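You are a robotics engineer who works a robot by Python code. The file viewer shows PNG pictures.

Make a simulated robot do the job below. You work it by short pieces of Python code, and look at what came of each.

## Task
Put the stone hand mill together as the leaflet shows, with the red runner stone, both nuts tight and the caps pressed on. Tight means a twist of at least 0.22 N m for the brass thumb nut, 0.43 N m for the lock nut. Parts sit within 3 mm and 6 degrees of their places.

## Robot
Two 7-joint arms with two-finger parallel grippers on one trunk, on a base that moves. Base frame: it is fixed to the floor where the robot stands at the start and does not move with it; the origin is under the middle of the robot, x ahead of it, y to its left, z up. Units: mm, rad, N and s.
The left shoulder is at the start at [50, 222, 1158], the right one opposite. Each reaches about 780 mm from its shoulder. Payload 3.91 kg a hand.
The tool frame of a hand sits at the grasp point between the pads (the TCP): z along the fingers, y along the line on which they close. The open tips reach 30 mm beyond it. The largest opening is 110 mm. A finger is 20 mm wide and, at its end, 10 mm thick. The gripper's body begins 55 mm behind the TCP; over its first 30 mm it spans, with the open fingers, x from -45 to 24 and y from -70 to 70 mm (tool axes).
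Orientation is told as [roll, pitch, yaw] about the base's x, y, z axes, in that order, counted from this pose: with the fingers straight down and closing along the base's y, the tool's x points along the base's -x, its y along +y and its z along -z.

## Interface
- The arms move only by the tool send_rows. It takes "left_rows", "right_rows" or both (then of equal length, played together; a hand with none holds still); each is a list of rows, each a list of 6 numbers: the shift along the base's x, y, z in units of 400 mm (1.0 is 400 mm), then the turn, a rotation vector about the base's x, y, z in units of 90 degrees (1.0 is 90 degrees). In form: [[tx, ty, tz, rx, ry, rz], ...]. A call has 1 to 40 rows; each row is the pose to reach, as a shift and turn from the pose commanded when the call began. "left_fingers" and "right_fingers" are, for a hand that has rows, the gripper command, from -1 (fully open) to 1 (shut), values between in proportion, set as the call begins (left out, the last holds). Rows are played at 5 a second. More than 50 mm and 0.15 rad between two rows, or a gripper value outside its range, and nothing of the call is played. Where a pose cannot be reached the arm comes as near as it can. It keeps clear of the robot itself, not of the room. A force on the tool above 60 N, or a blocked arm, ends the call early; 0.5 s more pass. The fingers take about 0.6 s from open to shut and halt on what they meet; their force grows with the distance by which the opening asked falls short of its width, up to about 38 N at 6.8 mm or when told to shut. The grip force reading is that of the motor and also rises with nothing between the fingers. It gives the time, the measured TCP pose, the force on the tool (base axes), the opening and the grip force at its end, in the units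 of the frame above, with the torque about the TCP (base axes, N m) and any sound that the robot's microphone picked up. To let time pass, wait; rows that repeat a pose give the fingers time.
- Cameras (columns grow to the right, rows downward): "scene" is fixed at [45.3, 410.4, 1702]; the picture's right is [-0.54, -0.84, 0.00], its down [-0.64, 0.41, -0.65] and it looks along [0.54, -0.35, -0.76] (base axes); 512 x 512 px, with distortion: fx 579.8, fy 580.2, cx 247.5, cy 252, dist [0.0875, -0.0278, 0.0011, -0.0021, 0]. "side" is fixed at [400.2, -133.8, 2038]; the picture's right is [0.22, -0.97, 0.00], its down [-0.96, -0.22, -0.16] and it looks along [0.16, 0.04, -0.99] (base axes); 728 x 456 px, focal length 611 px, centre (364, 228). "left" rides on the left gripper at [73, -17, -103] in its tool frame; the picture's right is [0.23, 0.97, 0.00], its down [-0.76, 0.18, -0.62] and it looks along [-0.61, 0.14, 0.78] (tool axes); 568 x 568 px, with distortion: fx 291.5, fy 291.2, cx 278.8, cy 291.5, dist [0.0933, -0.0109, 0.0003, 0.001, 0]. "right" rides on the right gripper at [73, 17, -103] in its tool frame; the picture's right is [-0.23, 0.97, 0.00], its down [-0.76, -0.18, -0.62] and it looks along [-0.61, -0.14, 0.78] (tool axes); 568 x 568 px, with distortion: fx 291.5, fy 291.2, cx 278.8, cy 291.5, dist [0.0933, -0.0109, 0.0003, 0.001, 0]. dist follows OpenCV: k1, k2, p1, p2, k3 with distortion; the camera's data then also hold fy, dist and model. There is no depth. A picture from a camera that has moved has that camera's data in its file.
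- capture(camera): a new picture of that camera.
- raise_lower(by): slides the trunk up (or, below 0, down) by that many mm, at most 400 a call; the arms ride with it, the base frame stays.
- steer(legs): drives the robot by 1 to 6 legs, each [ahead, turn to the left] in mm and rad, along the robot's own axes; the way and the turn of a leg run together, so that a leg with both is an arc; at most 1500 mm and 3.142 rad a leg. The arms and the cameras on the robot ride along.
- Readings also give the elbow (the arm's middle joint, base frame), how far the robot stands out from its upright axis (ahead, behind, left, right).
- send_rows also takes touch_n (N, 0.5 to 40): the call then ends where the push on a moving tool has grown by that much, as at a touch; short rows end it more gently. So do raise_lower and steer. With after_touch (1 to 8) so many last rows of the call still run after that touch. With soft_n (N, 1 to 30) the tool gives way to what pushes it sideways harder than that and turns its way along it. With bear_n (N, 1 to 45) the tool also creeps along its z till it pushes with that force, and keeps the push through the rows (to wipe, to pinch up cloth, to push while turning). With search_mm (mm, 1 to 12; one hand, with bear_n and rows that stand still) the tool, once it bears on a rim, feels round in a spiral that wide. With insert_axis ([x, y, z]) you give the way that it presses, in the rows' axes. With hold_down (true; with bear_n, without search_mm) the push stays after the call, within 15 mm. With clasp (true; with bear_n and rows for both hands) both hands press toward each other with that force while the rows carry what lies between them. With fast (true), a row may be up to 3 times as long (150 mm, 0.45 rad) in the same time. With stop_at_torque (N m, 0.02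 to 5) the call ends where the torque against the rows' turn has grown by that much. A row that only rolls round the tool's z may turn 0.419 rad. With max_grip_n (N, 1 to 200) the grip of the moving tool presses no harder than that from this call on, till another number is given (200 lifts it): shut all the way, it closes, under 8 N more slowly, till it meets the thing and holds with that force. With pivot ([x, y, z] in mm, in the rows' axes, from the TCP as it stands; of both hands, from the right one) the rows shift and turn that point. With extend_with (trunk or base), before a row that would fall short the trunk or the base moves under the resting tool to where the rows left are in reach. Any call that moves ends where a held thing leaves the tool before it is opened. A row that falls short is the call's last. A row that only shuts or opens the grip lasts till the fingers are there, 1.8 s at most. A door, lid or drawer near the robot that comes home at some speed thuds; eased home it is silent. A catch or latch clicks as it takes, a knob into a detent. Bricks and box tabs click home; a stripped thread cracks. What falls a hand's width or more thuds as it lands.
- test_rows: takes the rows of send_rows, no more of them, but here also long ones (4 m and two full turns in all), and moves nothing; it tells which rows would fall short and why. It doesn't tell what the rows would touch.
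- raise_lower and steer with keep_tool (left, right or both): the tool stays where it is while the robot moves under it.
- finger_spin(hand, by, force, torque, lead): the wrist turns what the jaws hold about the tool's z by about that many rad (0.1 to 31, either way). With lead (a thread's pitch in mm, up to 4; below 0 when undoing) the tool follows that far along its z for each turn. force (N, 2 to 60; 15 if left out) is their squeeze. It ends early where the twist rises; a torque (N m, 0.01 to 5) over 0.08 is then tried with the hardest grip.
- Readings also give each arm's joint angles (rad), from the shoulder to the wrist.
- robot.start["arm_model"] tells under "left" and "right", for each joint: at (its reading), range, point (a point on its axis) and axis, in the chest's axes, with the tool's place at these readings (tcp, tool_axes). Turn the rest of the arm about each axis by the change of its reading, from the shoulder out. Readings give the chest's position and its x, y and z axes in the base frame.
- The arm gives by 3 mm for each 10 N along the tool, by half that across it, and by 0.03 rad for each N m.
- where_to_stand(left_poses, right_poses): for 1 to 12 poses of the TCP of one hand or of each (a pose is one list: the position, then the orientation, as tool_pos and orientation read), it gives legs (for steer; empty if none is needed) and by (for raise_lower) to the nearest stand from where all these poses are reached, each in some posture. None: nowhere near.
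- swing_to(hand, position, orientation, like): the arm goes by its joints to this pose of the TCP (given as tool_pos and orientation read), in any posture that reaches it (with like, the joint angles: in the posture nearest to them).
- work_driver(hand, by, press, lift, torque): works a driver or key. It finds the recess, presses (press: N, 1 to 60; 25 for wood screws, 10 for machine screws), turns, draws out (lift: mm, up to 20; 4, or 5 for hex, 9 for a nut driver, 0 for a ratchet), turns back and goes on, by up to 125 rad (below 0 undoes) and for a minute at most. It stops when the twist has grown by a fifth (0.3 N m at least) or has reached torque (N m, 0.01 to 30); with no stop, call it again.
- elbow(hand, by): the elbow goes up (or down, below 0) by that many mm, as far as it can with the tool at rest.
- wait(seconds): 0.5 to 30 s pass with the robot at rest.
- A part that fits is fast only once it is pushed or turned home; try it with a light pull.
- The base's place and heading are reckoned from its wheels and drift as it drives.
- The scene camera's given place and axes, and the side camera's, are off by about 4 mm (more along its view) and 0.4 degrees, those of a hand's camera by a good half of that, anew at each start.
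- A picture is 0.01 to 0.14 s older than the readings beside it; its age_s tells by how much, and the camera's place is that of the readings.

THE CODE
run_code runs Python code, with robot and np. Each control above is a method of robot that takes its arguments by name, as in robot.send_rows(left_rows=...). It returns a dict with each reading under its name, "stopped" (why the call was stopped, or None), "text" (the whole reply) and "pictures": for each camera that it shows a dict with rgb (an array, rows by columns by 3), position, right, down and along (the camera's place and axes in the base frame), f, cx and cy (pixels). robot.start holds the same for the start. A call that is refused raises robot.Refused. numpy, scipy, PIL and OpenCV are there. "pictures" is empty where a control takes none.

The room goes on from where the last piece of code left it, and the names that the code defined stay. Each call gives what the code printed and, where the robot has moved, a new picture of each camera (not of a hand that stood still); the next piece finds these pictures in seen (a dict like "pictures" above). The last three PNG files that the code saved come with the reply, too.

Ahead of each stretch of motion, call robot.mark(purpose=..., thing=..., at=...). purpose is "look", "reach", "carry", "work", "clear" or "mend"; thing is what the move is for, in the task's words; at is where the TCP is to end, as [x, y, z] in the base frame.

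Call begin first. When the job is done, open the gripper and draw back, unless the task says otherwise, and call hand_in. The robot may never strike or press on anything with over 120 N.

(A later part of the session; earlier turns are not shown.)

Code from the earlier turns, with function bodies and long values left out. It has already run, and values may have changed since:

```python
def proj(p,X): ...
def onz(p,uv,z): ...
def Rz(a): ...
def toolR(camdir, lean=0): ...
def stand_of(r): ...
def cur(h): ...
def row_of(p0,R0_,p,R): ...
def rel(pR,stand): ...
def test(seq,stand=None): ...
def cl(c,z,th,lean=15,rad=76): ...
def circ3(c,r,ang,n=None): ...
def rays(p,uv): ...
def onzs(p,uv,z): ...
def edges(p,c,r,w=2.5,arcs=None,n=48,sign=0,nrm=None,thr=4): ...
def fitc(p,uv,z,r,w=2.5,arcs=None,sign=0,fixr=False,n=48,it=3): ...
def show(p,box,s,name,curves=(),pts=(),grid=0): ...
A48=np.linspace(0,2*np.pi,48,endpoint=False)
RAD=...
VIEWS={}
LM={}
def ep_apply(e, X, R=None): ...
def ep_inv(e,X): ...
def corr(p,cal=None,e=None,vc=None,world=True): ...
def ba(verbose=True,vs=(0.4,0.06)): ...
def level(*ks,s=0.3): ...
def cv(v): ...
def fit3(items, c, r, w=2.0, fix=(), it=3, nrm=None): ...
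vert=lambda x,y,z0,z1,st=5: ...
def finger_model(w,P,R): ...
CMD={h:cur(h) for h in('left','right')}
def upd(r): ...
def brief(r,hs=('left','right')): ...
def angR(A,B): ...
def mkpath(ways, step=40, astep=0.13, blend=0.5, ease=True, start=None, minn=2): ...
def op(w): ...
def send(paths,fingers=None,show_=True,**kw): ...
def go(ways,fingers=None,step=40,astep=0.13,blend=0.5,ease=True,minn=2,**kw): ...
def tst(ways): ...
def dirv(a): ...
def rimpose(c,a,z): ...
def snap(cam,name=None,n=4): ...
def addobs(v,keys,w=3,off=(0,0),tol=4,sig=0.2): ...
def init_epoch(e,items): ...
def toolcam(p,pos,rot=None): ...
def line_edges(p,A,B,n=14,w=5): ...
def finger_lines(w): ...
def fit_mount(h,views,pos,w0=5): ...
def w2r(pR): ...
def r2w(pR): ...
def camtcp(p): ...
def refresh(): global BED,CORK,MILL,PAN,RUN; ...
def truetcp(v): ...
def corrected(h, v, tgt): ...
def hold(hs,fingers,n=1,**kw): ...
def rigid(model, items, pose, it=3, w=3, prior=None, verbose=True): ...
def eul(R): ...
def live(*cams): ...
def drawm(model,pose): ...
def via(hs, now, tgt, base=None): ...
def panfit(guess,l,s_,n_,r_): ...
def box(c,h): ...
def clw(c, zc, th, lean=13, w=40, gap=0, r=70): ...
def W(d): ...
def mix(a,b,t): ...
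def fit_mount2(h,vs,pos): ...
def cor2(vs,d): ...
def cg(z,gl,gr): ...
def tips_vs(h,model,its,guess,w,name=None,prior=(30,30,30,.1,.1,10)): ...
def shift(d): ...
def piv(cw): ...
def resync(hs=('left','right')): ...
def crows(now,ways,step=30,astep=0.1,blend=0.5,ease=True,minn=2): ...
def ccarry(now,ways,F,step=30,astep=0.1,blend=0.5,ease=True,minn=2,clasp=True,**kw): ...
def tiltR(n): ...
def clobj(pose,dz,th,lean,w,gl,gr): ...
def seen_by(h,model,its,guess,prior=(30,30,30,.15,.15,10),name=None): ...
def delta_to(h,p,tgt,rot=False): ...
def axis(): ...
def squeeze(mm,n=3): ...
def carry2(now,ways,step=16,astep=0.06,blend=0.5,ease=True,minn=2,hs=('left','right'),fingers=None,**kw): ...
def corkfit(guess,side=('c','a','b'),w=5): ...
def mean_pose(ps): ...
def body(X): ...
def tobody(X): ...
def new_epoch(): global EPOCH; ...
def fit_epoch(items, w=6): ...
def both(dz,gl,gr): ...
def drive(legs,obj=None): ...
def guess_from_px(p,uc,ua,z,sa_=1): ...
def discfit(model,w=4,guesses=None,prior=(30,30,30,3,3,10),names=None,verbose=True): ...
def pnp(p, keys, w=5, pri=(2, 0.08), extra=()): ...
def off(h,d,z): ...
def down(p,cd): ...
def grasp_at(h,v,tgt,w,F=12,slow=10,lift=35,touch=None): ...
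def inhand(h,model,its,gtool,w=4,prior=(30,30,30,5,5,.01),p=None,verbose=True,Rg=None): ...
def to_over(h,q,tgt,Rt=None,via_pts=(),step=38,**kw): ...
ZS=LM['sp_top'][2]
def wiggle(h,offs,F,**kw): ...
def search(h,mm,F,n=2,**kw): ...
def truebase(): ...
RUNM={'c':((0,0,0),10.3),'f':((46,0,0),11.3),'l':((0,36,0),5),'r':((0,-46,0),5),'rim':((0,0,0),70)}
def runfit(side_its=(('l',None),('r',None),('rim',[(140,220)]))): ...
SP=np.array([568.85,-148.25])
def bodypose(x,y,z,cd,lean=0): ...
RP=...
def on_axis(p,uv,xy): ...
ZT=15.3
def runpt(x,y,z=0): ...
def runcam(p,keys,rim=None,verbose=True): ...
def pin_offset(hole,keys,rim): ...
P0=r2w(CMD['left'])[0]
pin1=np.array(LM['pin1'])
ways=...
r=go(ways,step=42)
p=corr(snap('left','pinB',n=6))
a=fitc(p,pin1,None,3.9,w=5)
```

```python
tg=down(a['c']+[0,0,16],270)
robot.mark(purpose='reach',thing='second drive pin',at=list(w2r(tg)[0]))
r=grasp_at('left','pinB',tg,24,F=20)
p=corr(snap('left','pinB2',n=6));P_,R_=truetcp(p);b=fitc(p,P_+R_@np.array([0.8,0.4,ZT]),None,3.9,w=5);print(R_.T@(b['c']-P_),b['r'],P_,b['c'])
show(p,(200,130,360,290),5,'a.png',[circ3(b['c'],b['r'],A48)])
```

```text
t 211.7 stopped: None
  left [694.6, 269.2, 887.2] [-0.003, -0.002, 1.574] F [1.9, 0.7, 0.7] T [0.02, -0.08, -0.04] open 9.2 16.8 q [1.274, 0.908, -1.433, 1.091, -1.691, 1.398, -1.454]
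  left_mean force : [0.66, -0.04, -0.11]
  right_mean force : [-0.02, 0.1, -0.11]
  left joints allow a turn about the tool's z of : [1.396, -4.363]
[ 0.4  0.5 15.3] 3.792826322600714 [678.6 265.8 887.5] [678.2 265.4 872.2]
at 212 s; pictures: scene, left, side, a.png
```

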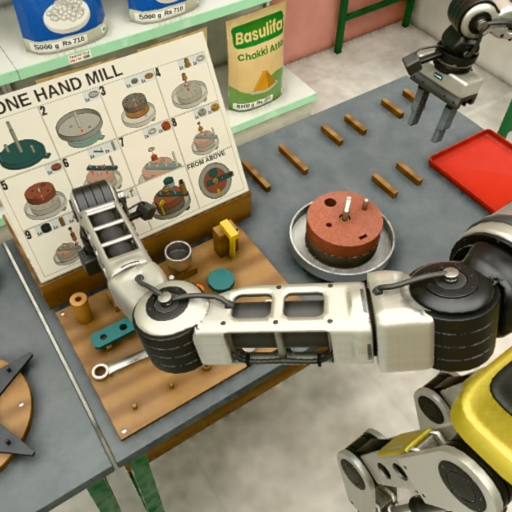

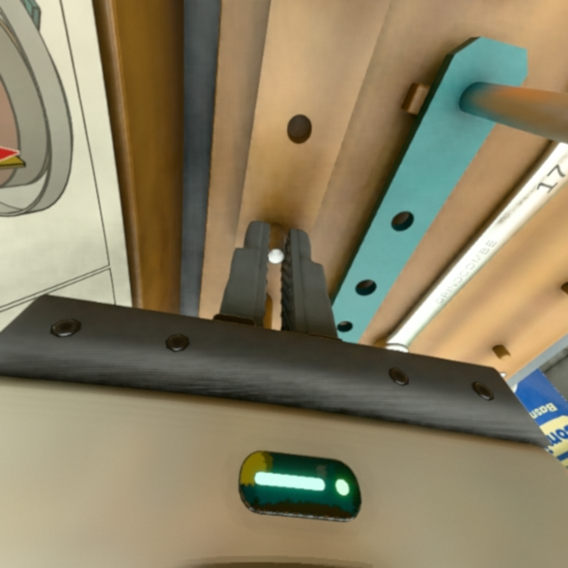

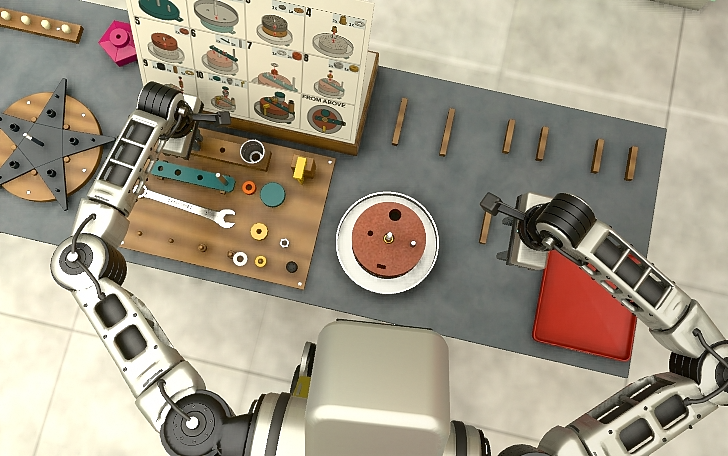

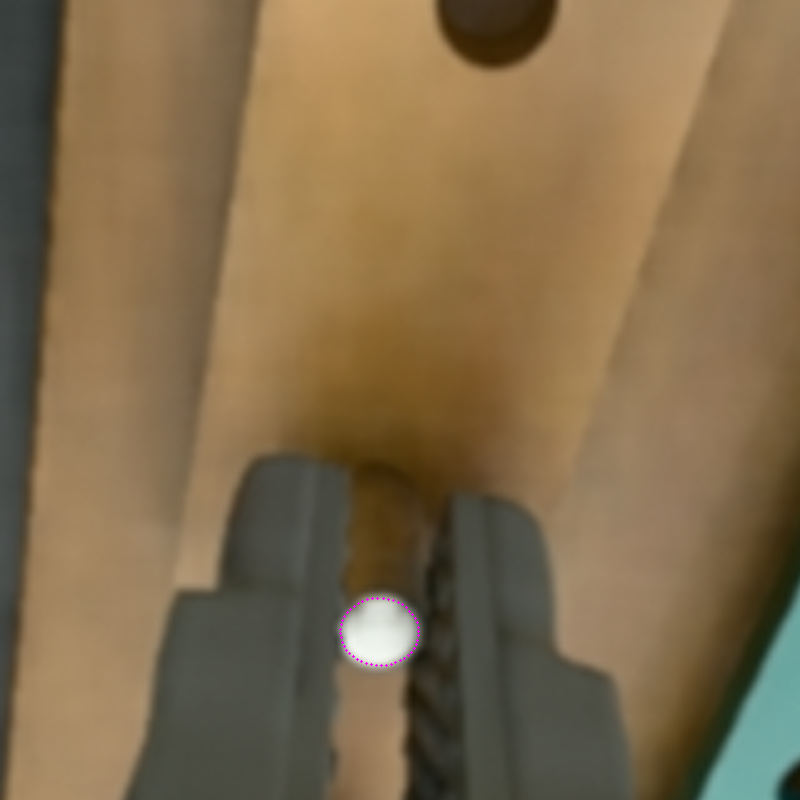

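```python
PL=40
P0=r2w(CMD['left'])[0];H=runpt(0,36);print(H)
ways=[W({'left':down(P0+[0,0,35],270)}),W({'left':down(P0+[-5,-15,105],270)}),W({'left':down([590,-70,1010],270)}),W({'left':down([H[0],H[1]+2,990],270)}),W({'left':down([H[0],H[1]+2,966],270)})]
robot.mark(purpose='carry',thing='second drive pin',at=list(ways[-1]['left'][0]))
r=go(ways,step=38,blend=0.4)
d,q=pin_offset((0,36),['l','f'],[(170,370)])
```

```text
[ 568.5 -112.2  905.8]
t 215.2 stopped: None
  left [584.5, -104.9, 964.3] [0.0, 0.0, 1.574] F [0.6, -0.1, 0.2] T [0.01, -0.01, 0.0] open 8.5 25.8 q [1.445, 0.438, -1.513, 1.857, -1.679, 1.607, -0.22]
  left joints allow a turn about the tool's z of : [2.793, -3.316]
left:l 32 0.05 | left:f 32 0.05 | left:rim 34 0.11
runner seen [ 569.5 -148.8  904.6] yaw -2.44
pin top in hand [ 0.6  0.4 15.3] 3.85 offset [ 2.5 -5.3 -4.6]
at 215 s; pictures: scene, left, side, a.png
```

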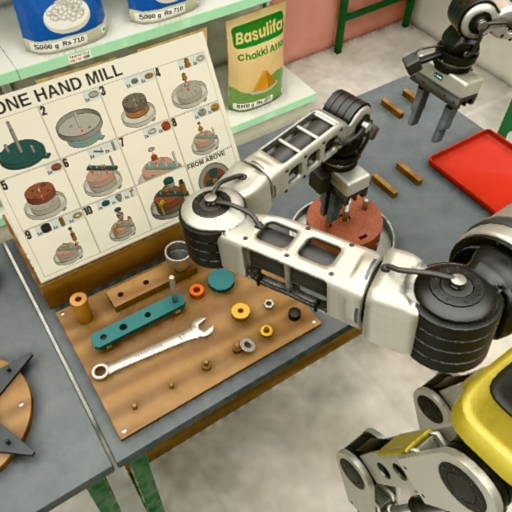

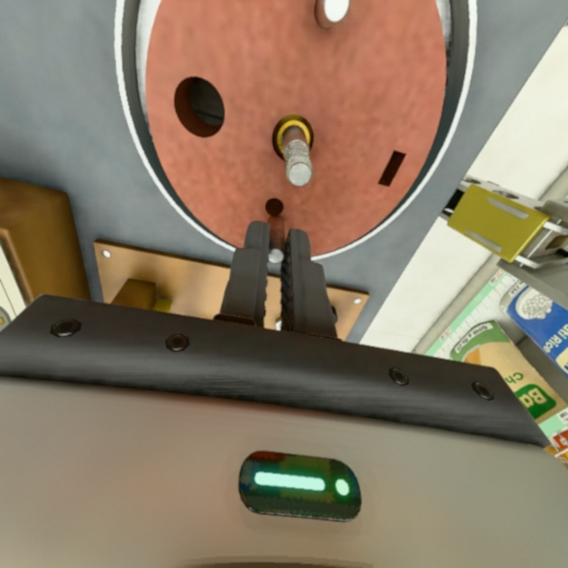

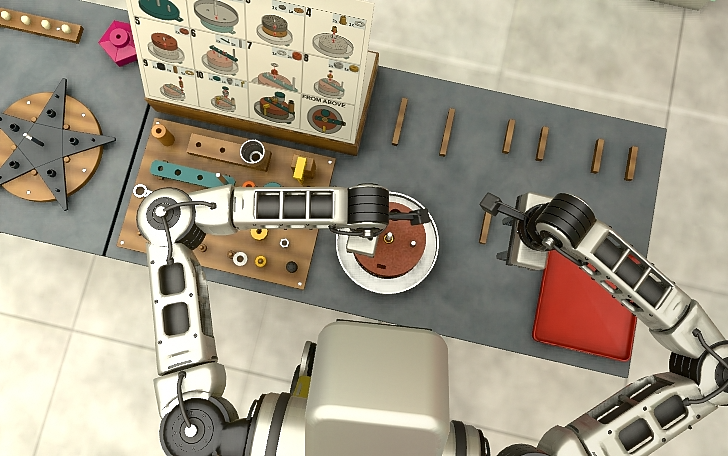

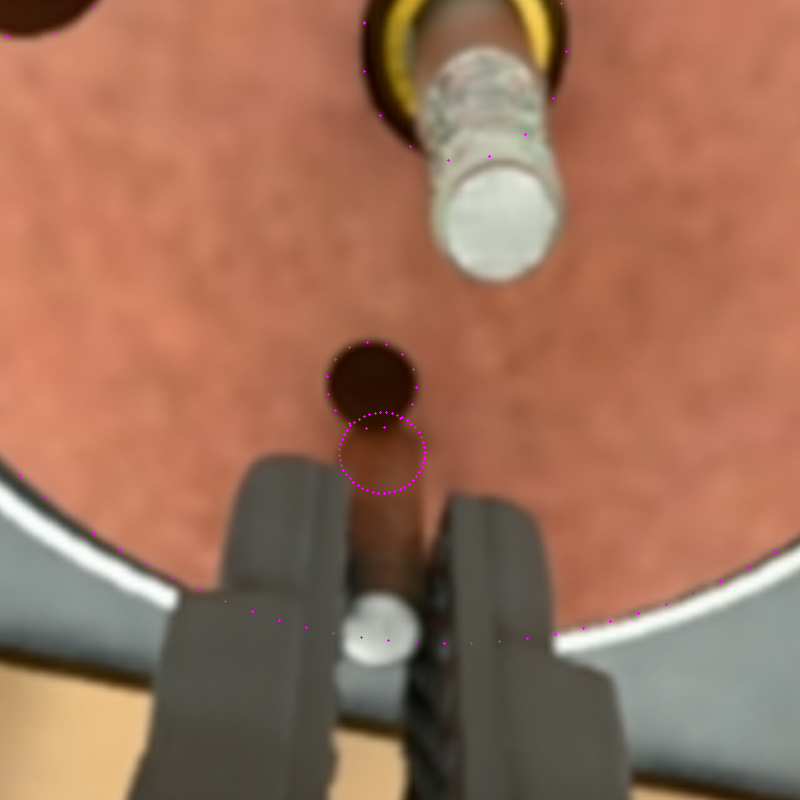

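```python
RP=(RP[0],Rz(-2.44))
r=go([shift({'left':(d[0],d[1]-0.3,-2.5)})],minn=2,show_=False)
d,q=pin_offset((0,36),['l','f'],[(170,370)])
```

```text
left:l 30 0.09 | left:f 32 0.08 | left:rim 37 0.14
runner seen [ 570.9 -149.2  905.3] yaw -2.76
pin top in hand [ 0.6  0.4 15.3] 3.84 offset [-0.4  0.8 -0.9]
at 216 s; pictures: scene, left, side, a.png
```

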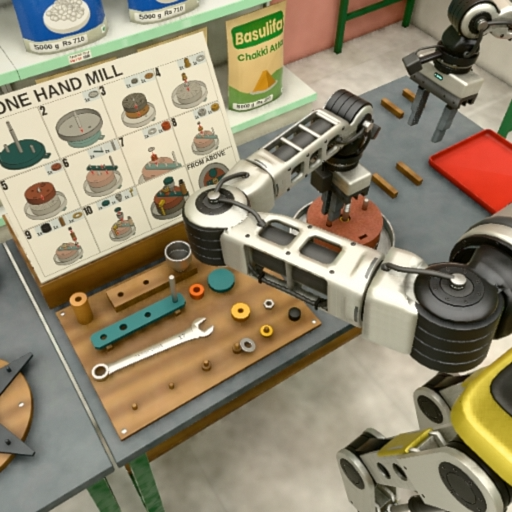

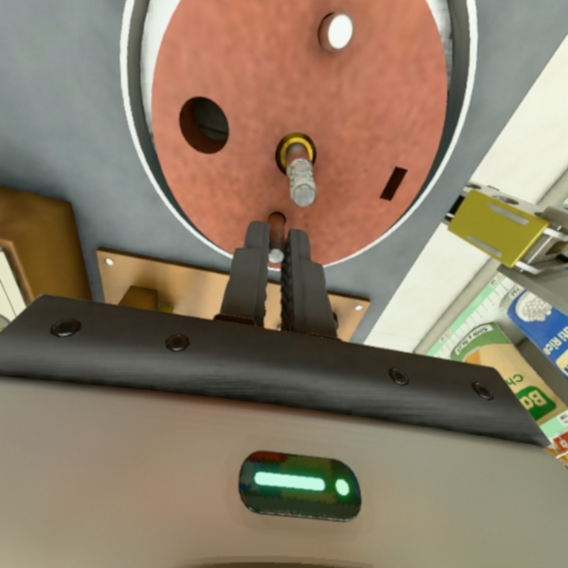

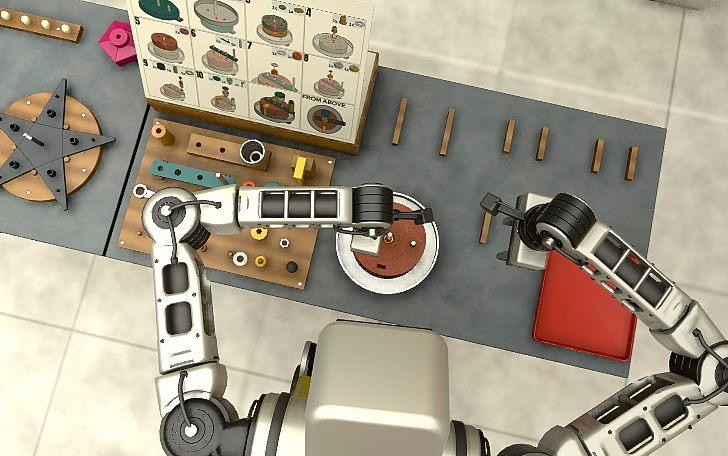

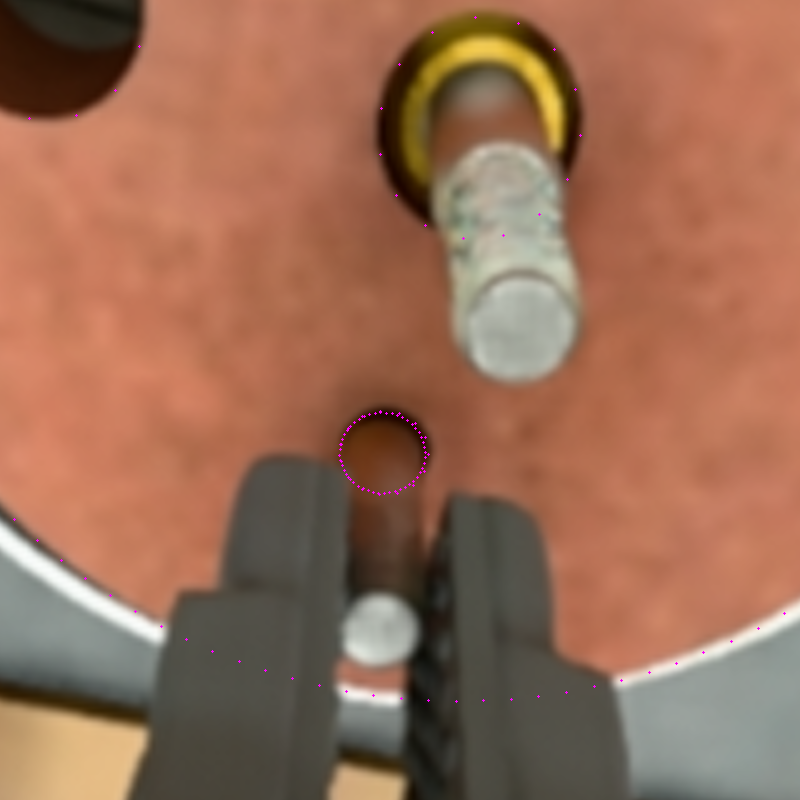

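```python
z0=CMD['left'][0][2]
r=go([shift({'left':(-0.3,0.3,-1)}),shift({'left':(-0.3,0.3,-21)})],step=5,ease=False,touch_n=4)
print(z0-r['left_tool_pos'][2])
p=corr(snap('left',n=4));show(p,(200,130,360,290),5,'a.png');print(truetcp(p)[0])
```

```text
t 217.7 stopped: stopped in row 5 (left hand): the force on the tool changed by as much as was asked; the commanded pose now lies on the row's line, as far along as the tool got
  left [587.6, -109.9, 945.0] [0.001, 0.0, 1.576] F [-0.3, 0.8, 1.3] T [0.02, 0.02, -0.05] open 8.5 26.1 q [1.41, 0.414, -1.541, 1.827, -1.721, 1.574, -0.223]
  left joints allow a turn about the tool's z of : [2.793, -3.316]
  stopped in row 5 (left hand) : the force on the tool changed by as much as was asked; the commanded pose now lies on the row's line, as far along as the tool got
18.499999999999773
[ 570.9 -112.8  944.8]
at 218 s; pictures: scene, left, side, a.png
```

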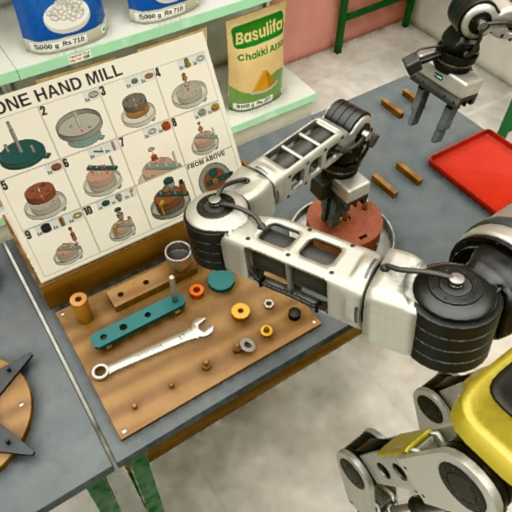

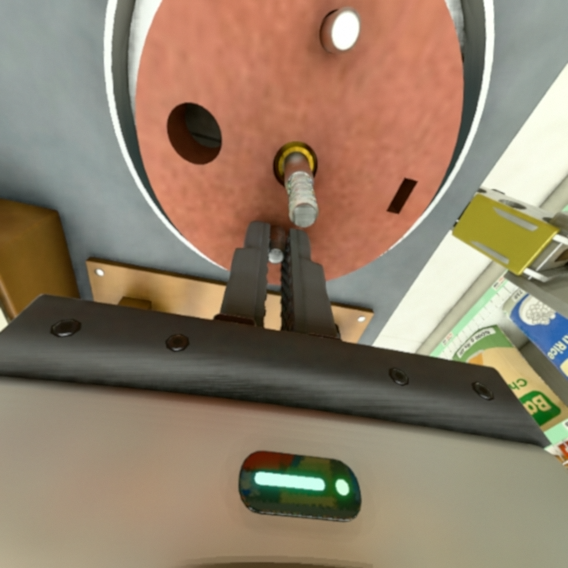

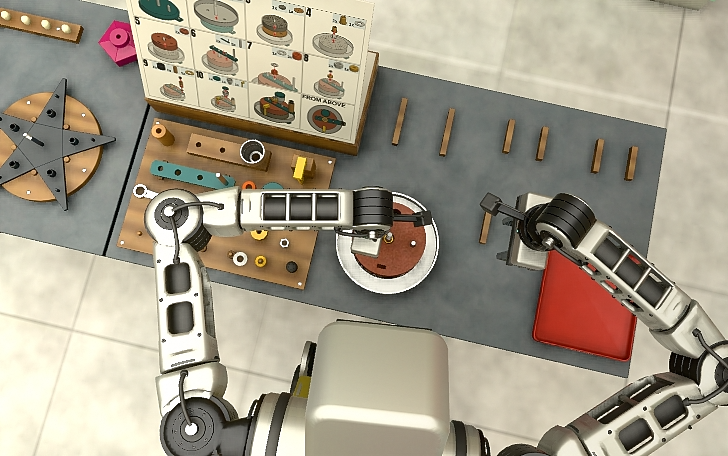

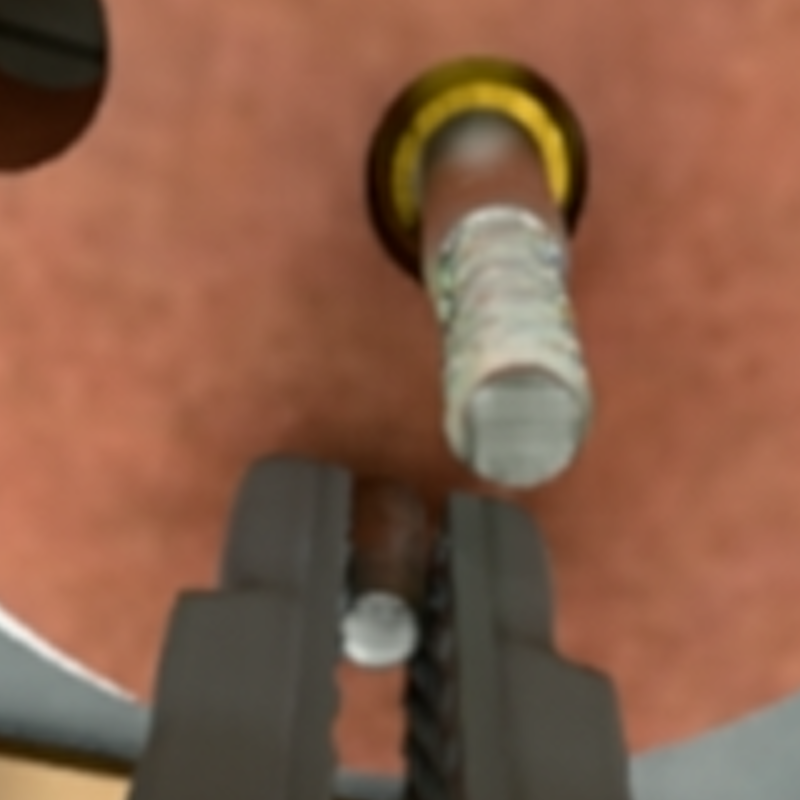

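```python
print({k:(np.round(LM[k],1).tolist(),RAD.get(k)) for k in LM})
print(list(VIEWS))
pA,pB=cv('pinB'),cv('pinB2')
for p in(pA,pB):
    for k in('barh1','barh2','barh3','axletop'):
        try:
            a=fitc(p,np.array(LM[k]),None,RAD[k],w=5);print(k,a['c'],round(a['r'],2),round(a['rms'],2),a['n'])
        except Exception as e: print(k,e)
show(pB,(320,20,568,350),3,'a.png',grid=20);show(pA,(320,10,568,340),3,'b.png',grid=20)
```

```text
{'axletop': ([614.4, 190.8, 916.5], 4), 'barh1': ([615.1, 326.4, 847.1], 5), 'barh2': ([614.8, 290.5, 847.0], 6), 'barh3': ([614.7, 244.5, 847.0], 5), 'bed_c': ([842.6, -378.9, 864.4], 6), 'bed_far': ([887.5, -378.9, 864.4], 5.3), 'bed_near': ([797.7, -378.9, 864.5], 5.3), 'board_scr': ([454.2, 2.1, 828.8], 3.5), 'board_scr2': ([708.2, 1.1, 828.8], 3.5), 'board_scr3': ([455.1, 366.2, 828.8], 3.5), 'board_scr4': ([709.4, 365.3, 828.8], 3.5), 'brasswash': ([479.5, 86.5, 839.0], 11), 'cork_c': ([648.1, -368.6, 839.9], 6), 'cork_far': ([693.1, -368.7, 839.9], 5.3), 'handle': ([679.9, 335.2, 887.0], 14), 'hexnut': ([525.3, 50.1, 836.6], 5), 'lid': ([614.0, 96.1, 843.2], 25), 'orange': ([617.6, 145.6, 842.8], 13), 'pan_c': ([823.2, -169.3, 838.9], 6), 'pan_far': ([868.2, -169.4, 838.9], 5.3), 'pan_near': ([778.3, -169.1, 838.9], 5.3), 'pin1': ([679.5, 265.3, 872.5], 4), 'pin2': ([679.3, 215.4, 872.5], 4), 'pinL': ([568.7, -103.4, 865.6], 4), 'pinR': ([568.6, -193.4, 865.5], 4), 'run_L': ([842.4, -527.8, 868.3], 5), 'run_R': ([842.1, -609.8, 868.3], 5), 'run_c': ([842.2, -563.8, 868.3], 10), 'run_feed': ([888.2, -563.9, 868.3], 11), 'scrL': ([568.9, -63.4, 828.7], 4.5), 'scrR': ([568.5, -233.3, 828.5], 4.5), 'thumb': ([535.8, 103.5, 843.6], 5.5), 'wash1': ([479.9, 206.2, 839.2], 14), 'cork_near': ([603.2, -368.4, 839.9], 5.3), 'sp_top':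 ([568.9, -148.1, 957.9], 4.6)}
['side0', 'scene0', 'left0', 'right0', 'left1', 'right1', 'side1', 'scene1', 'left2', 'scene2', 'left3', 'left4', 'left5', 'left6', 'left7', 'right7', 'left8', 'right8', 'left9', 'right9', 'left10', 'right10', 'left11', 'right11', 'left12', 'side2', 'scene3', 'left13', 'right13', 'left14', 'right14', 'left15', 'side3', 'scene4', 'left16', 'pinB', 'pinB2']
barh1 [617.7 329.6 847.1] 8.05 0.04 15
barh2 [615.  292.3 847. ] 6.29 0.04 48
barh3 [614.9 246.6 847. ] 5.46 0.04 48
axletop [615.1 193.  916.5] 3.91 0.17 36
barh1 [615.3 325.8 847.1] 5.23 0.08 47
barh2 [615.1 290.3 847. ] 6.27 0.06 48
barh3 [614.8 244.7 847. ] 5.5 0.03 48
axletop 'NoneType' object is not subscriptable
at 218 s; pictures: a.png, b.png
```

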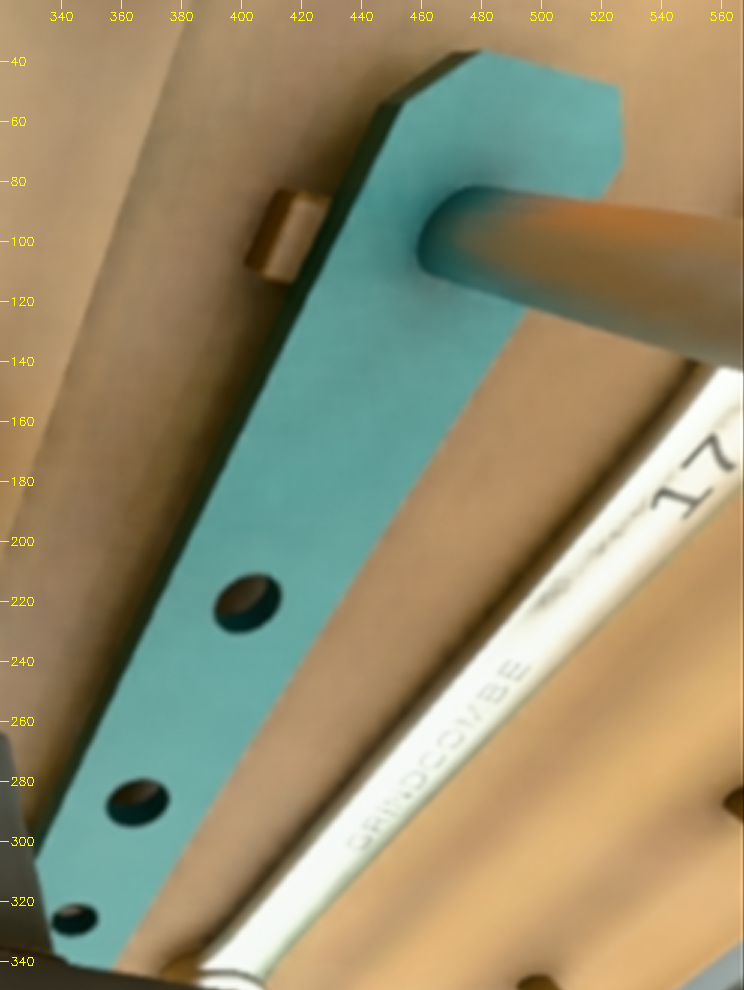

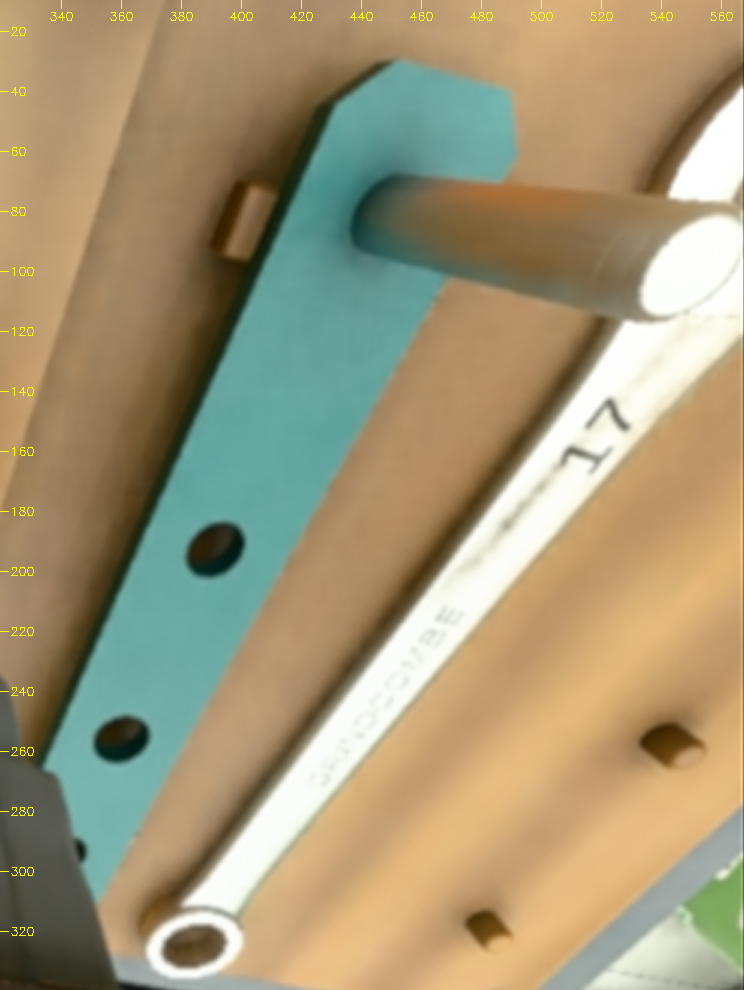

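```python
f=lambda x,y:(320+(x-1)/3,20+(y-1)/3)
for nm,u in dict(c1=(482,50),c2=(621,90),c3=(624,162),c0=(402,103),e1=(120,700),e2=(250,745),e3=(230,455)).items(): print(nm,onz(pB,f(*u),847))
# lower edge of the +x side
for u,t in[((378,105),(402,103)),((455,52),(482,50))]:
    T=onz(pB,f(*t),847);print(on_axis(pB,f(*u),T[:2]) if 0 else [ (z,np.round(onz(pB,f(*u),z)-T,1)) for z in(843,842,841,840,839)])
print(onz(pB,f(330,200),839),onz(pB,f(297,192),839),onz(pB,f(295,283),839))
ps=corr(snap('side'));pc=corr(snap('scene'))
u=proj(pc,np.array([615,260,847.]));print(u)
show(pc,(70,250,210,370),6,'a.png',pts=[LM['barh1'],LM['barh2'],LM['barh3'],LM['axletop']],grid=20)
for x in(585,595,600,630,635,645): print(x,end=' ')
print(onz(pc,(93,339),847),onz(pc,(101,349),847))
```

```text
c1 [623.5 175.4 847. ]
c2 [605.  175.6 847. ]
c3 [599.4 181.3 847. ]
c0 [629.7 181.2 847. ]
e1 [628.4 267.7 847. ]
e2 [599.8 271.8 847. ]
e3 [629.7 222.6 847. ]
[(843, array([ 1.1,  0.4, -4. ])), (842, array([ 0.7,  0.3, -5. ])), (841, array([ 0.3,  0.3, -6. ])), (840, array([-0.2,  0.2, -7. ])), (839, array([-0.6,  0.1, -8. ]))]
[(843, array([ 1.1,  0.3, -4. ])), (842, array([ 0.7,  0.2, -5. ])), (841, array([ 0.2,  0.1, -6. ])), (840, array([-0.2, -0.1, -7. ])), (839, array([-0.7, -0.2, -8. ]))]
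[629.5 191.2 839. ] [634.3 191.2 839. ] [628.9 200.7 839. ]
[139.1 318.2]
585 595 600 630 635 645 [619.6 342.3 847. ] [594.6 339.  847. ]
at 218 s; pictures: a.png
```

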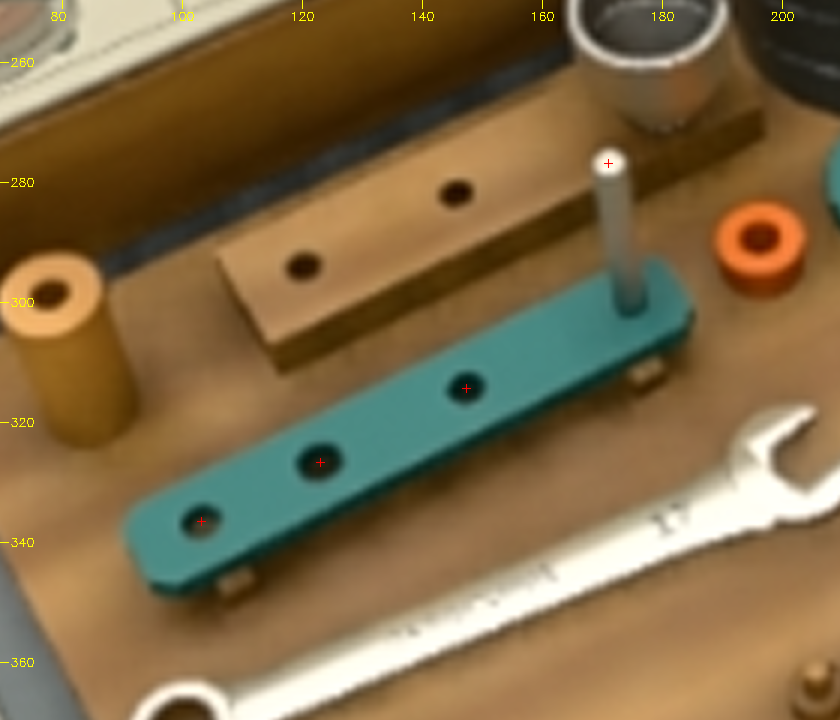

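```python
P0=r2w(CMD['left'])[0]
robot.mark(purpose='clear',thing='drive pin',at=list(CMD['left'][0]+[0,0,60]))
hold(['left'],{'left':op(46)},show_=False)
BARM={'h1':((0,36,0),5.4),'h2':((0,0,0),6.3),'h3':((0,-46,0),5.45),'ax':((0,-100,69.5),4.0)}
GB=np.array([614.8,253,869.3])
ways=[W({'left':down(P0+[0,5,60],270)}),W({'left':down([606,190,995],270)}),W({'left':down(GB+[0,0,85],270)}),W({'left':down(GB+[0,1,30],270)})]
robot.mark(purpose='reach',thing='crank bar',at=list(ways[-1]['left'][0]))
r=go(ways,step=42)
p=corr(snap('left','barA',n=6))
qb=rigid(BARM,[(p,k,None,0) for k in('h2','h3','h1')],([614.8,290.5,847],np.eye(3)),w=5,it=4,prior=[30,30,.3,.02,.02,10]);print(qb[0],eul(qb[1]),truetcp(p)[0])
show(p,(180,130,380,330),4,'a.png',drawm(BARM,qb))
```

```text
t 221.5 stopped: None
  left [631.5, 255.3, 898.1] [0.001, 0.0, 1.576] F [0.3, 0.4, 0.3] T [0.02, 0.01, 0.04] open 45.5 0.1 q [1.26, 1.133, -1.463, 1.48, -1.686, 1.388, -1.283]
  left joints allow a turn about the tool's z of : [1.745, -4.189]
left:h2 32 0.06 | left:h3 32 0.04 | left:h1 32 0.08
[615.1 292.2 845.9] [-0.0, -0.0, -0.28] [615.7 253.2 898.5]
at 222 s; pictures: scene, left, side, a.png
```

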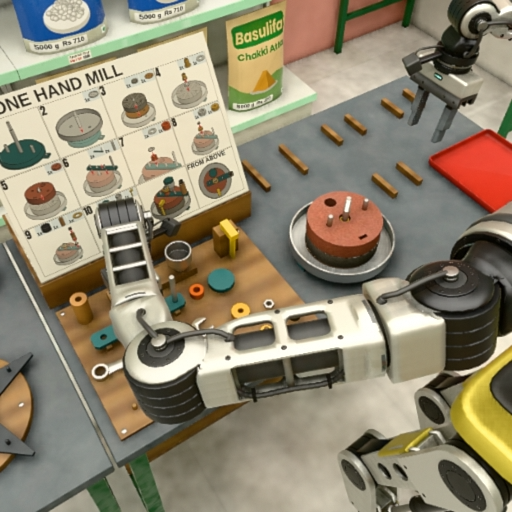

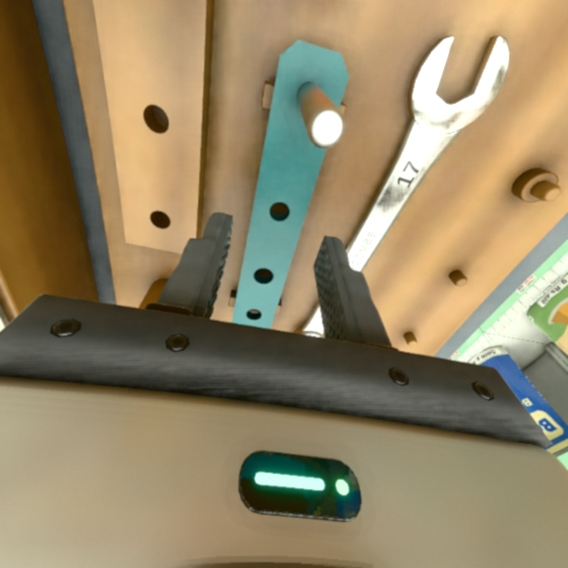

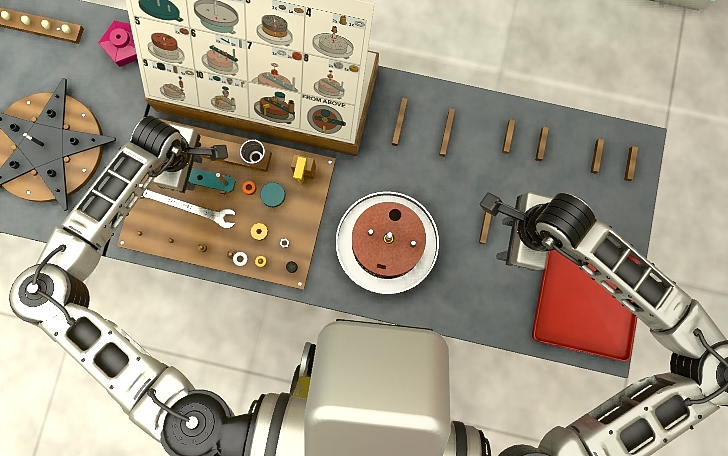

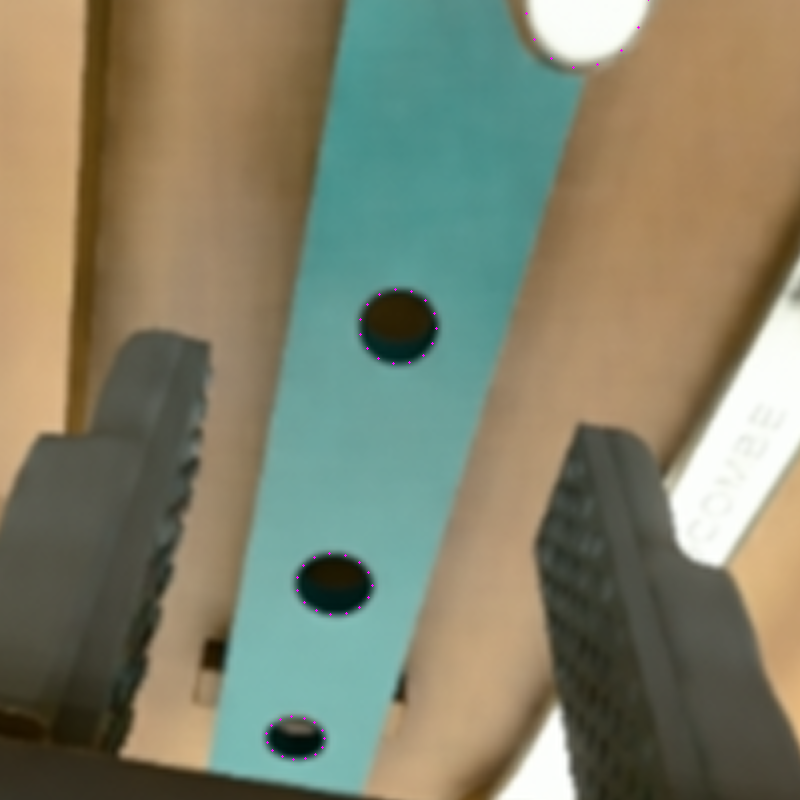

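```python
g=qb[0]+qb[1]@np.array([0,-39.5,0]);tg=(np.array([g[0],g[1],868.6]),toolR(270-0.28))
robot.mark(purpose='reach',thing='crank bar',at=list(w2r(tg)[0]))
r=grasp_at('left','barA',tg,46,F=38)
p,qh,t_=inhand('left',BARM,[('h2',None,0),('h3',None,0),('ax',None,0)],(-39.5,0,22),prior=(30,30,30,3,.3,3),w=5);print(truetcp(p)[0],qh[0],eul(qh[1]))
show(p,(180,60,400,330),3.5,'a.png',drawm(BARM,qh))
```

```text
t 223.4 stopped: None
  left [629.0, 255.5, 868.8] [-0.001, 0.0, 1.571] F [-0.6, 0.1, -0.4] T [-0.04, -0.02, -0.05] open 29.5 38.2 q [1.203, 1.115, -1.478, 1.452, -1.705, 1.314, -1.29]
  left_mean force : [0.11, 0.06, -0.18]
  right_mean force : [-0.07, -0.07, -0.08]
  left joints allow a turn about the tool's z of : [1.571, -4.189]
left:h2 32 0.07 | left:h3 32 0.04 | left:ax 32 0.12
in hand [-38.57, 0.07, 22.37] tilt toward x,y [0.2, -0.1]
[613.4 251.8 868.7] [613.3 290.4 846.3] [0.12, 0.23, -0.27]
at 223 s; pictures: scene, left, side, a.png
```

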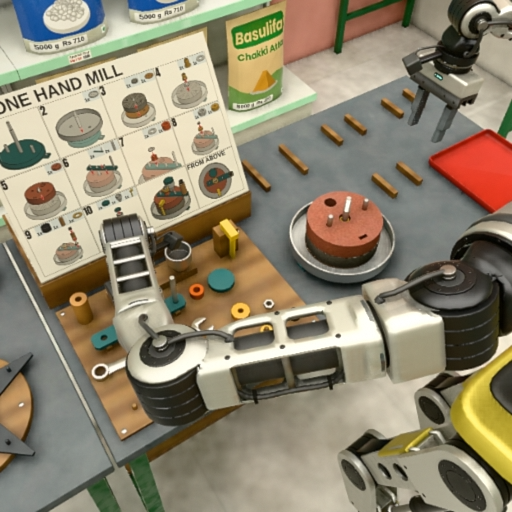

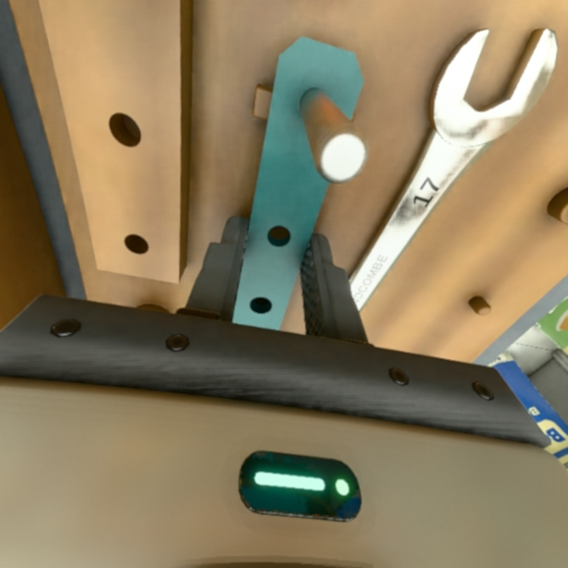

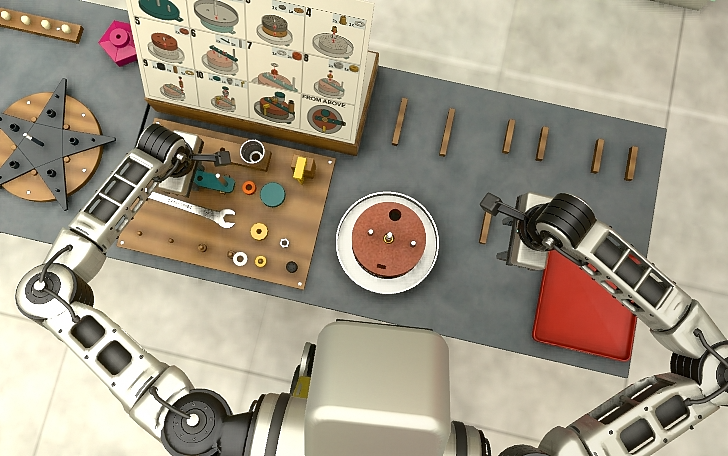

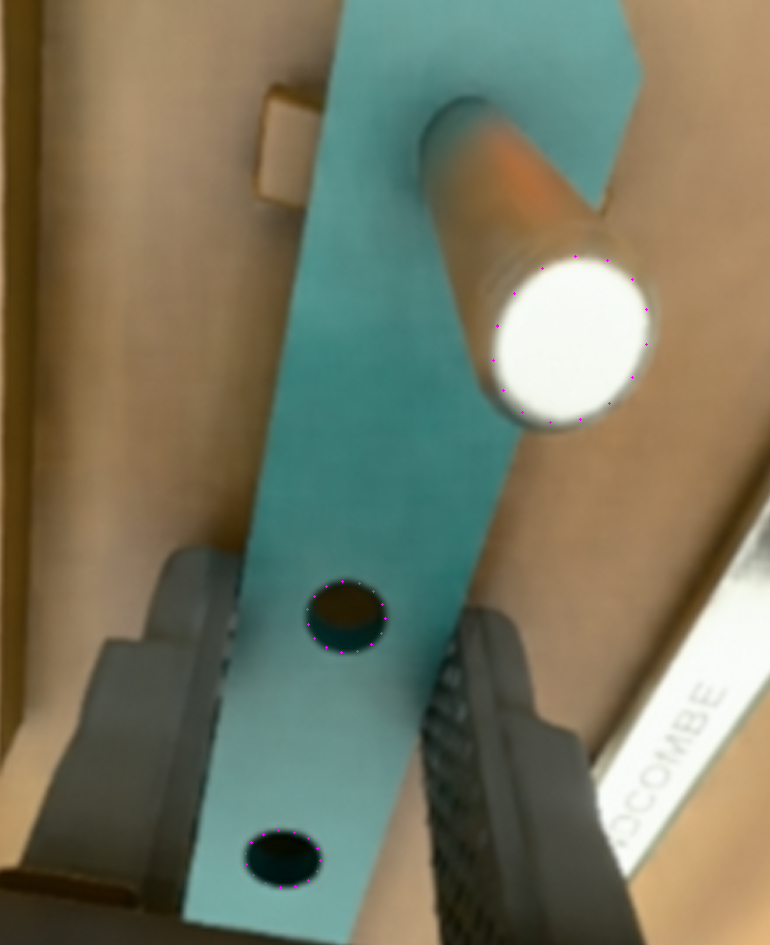

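```python
ps=corr(snap('side',n=8));pc=corr(snap('scene',n=8))
print(RUNM)
out={}
for nm,c,rr in[('L',runpt(0,36)+[0,0,23.7],4.0),('R',runpt(0,-46)+[0,0,23.7],4.0),('S',np.array([*SP[:2],ZS]),4.2)]:
    o=[]
    for p in(ps,pc):
        a=fitc(p,c,None,rr,w=2.5);o.append(a);print(nm,p['cam'],a['c'].round(2),round(a['r'],2),round(a['rms'],2),a['n'])
    out[nm]=o
qr=rigid(RUNM,[(ps,'f',None,0),(ps,'rim',None,0),(pc,'f',None,0),(pc,'rim',None,0)],RP,w=3,it=4,prior=[30,30,30,.02,.02,10]);print(qr[0],eul(qr[1]))
u=proj(ps,qr[0]);show(ps,(u[0]-55,u[1]-55,u[0]+55,u[1]+55),7,'a.png',drawm(RUNM,qr)+[circ3(o[0]['c'],o[0]['r'],A48) for o in out.values()])
u=proj(pc,qr[0]);show(pc,(u[0]-55,u[1]-55,u[0]+55,u[1]+55),7,'b.png',drawm(RUNM,qr)+[circ3(o[1]['c'],o[1]['r'],A48) for o in out.values()])
```

```text
{'c': ((0, 0, 0), 10.3), 'f': ((46, 0, 0), 11.6), 'l': ((0, 36, 0), 5.25), 'r': ((0, -46, 0), 5.25), 'rim': ((0, 0, 0), 70)}
L side [ 571.4 -113.5  929.5] 4.09 0.11 48
L scene [ 570.1 -112.8  929.5] 3.65 0.1 35
R side [ 568.3 -194.1  929.5] 3.96 0.11 48
R scene [ 566.3 -193.   929.5] 2.91 0.06 31
S side [ 568.9 -148.2  957.9] 4.49 0.22 47
S scene [ 569.1 -149.1  957.9] 3.91 0.06 34
side:f 32 0.14 | side:rim 105 0.17 | scene:f 32 0.07 | scene:rim 117 0.08
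[ 569.9 -148.8  905.7] [0.0, -0.0, -2.31]
at 223 s; pictures: a.png, b.png
```

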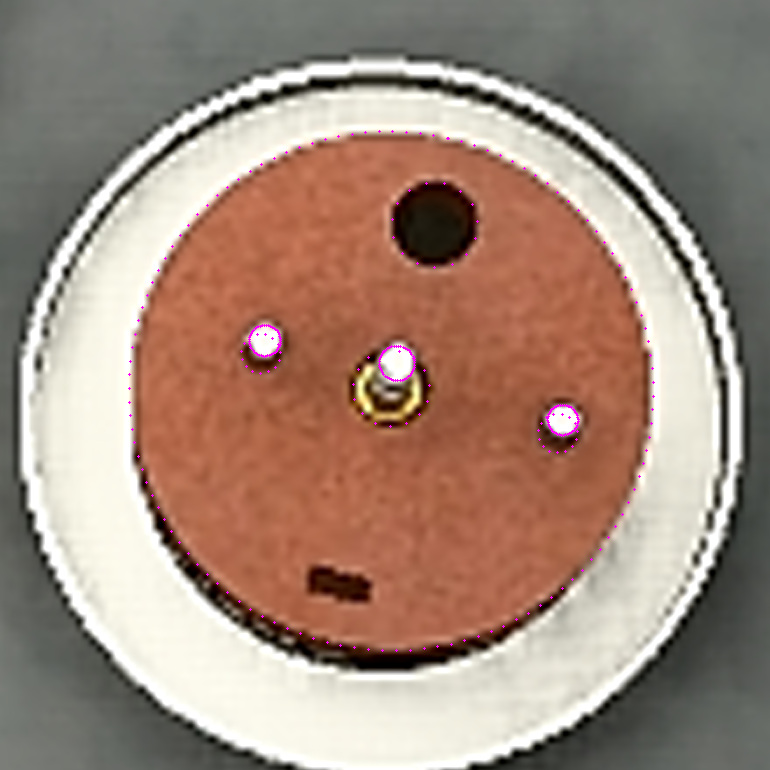

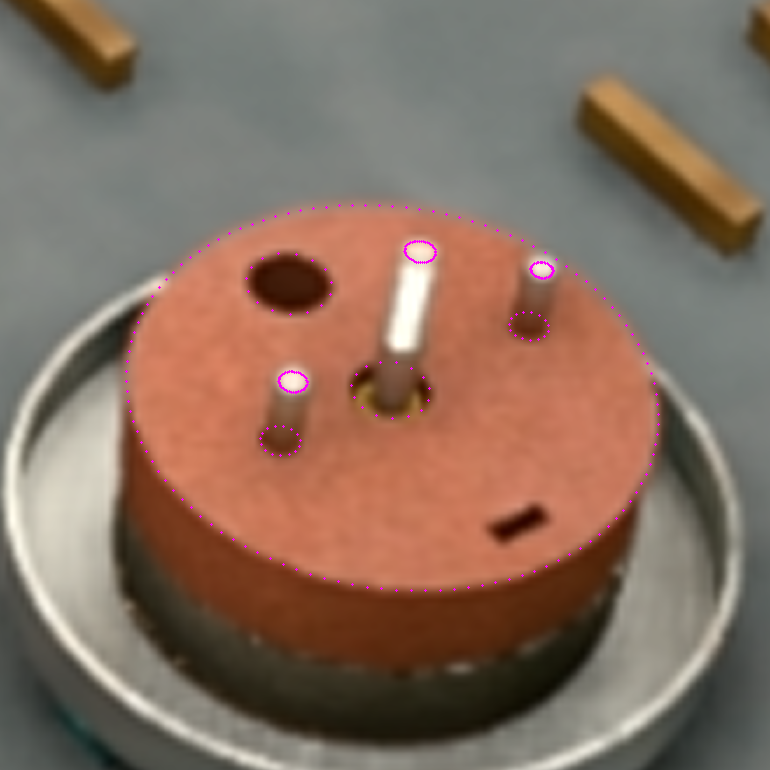

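```python
RP=qr
BT=6.3
tgt=np.array([SP[0],SP[1],ZS+BT+7]);Rt=Rz(-2.3)
ways=[via(['left'],qh,(qh[0]+[0,0,30],qh[1])),via(['left'],qh,(qh[0]+[-10,-60,110],Rz(-0.8))),via(['left'],qh,(np.array([580,20,985.]),Rz(-1.8))),via(['left'],qh,(tgt+[0,0,12],Rt)),via(['left'],qh,(tgt,Rt))]
print(tst(ways))
robot.mark(purpose='carry',thing='crank bar',at=list(ways[-1]['left'][0]))
r=go(ways,step=32,blend=0.4)
p,qh,t_=inhand('left',BARM,[('h2',None,0),('h3',None,0),('ax',None,0)],(-38.6,0,22.4),prior=(30,30,30,3,.3,3),w=5,Rg=Rt);print(truetcp(p)[0],qh[0],eul(qh[1]))
q=runcam(p,['f'],[(0,360)])
show(p,(130,60,430,340),3,'a.png',drawm(BARM,qh)+drawm(RUNM,q))
```

```text
every row is in reach
t 227.4 stopped: None
  left [585.1, -182.6, 992.3] [0.0, -0.003, 1.534] F [0.4, -0.4, -2.3] T [0.03, -0.01, -0.01] open 29.5 38.6 q [1.449, 0.176, -1.457, 1.689, -1.682, 1.677, -0.173]
  left joints allow a turn about the tool's z of : [2.793, -3.142]
left:h2 32 0.11 | left:h3 32 0.08 | left:ax 31 0.17
in hand [-38.14, 0.05, 22.11] tilt toward x,y [0.1, 0.1]
[ 568.2 -186.1  993. ] [ 569.6 -148.   970.8] [-0.15, 0.14, -2.41]
left:f 29 0.06 | left:rim 73 0.32
runner seen [ 569.1 -149.4  905.6] yaw -2.46
at 227 s; pictures: scene, left, side, a.png
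```

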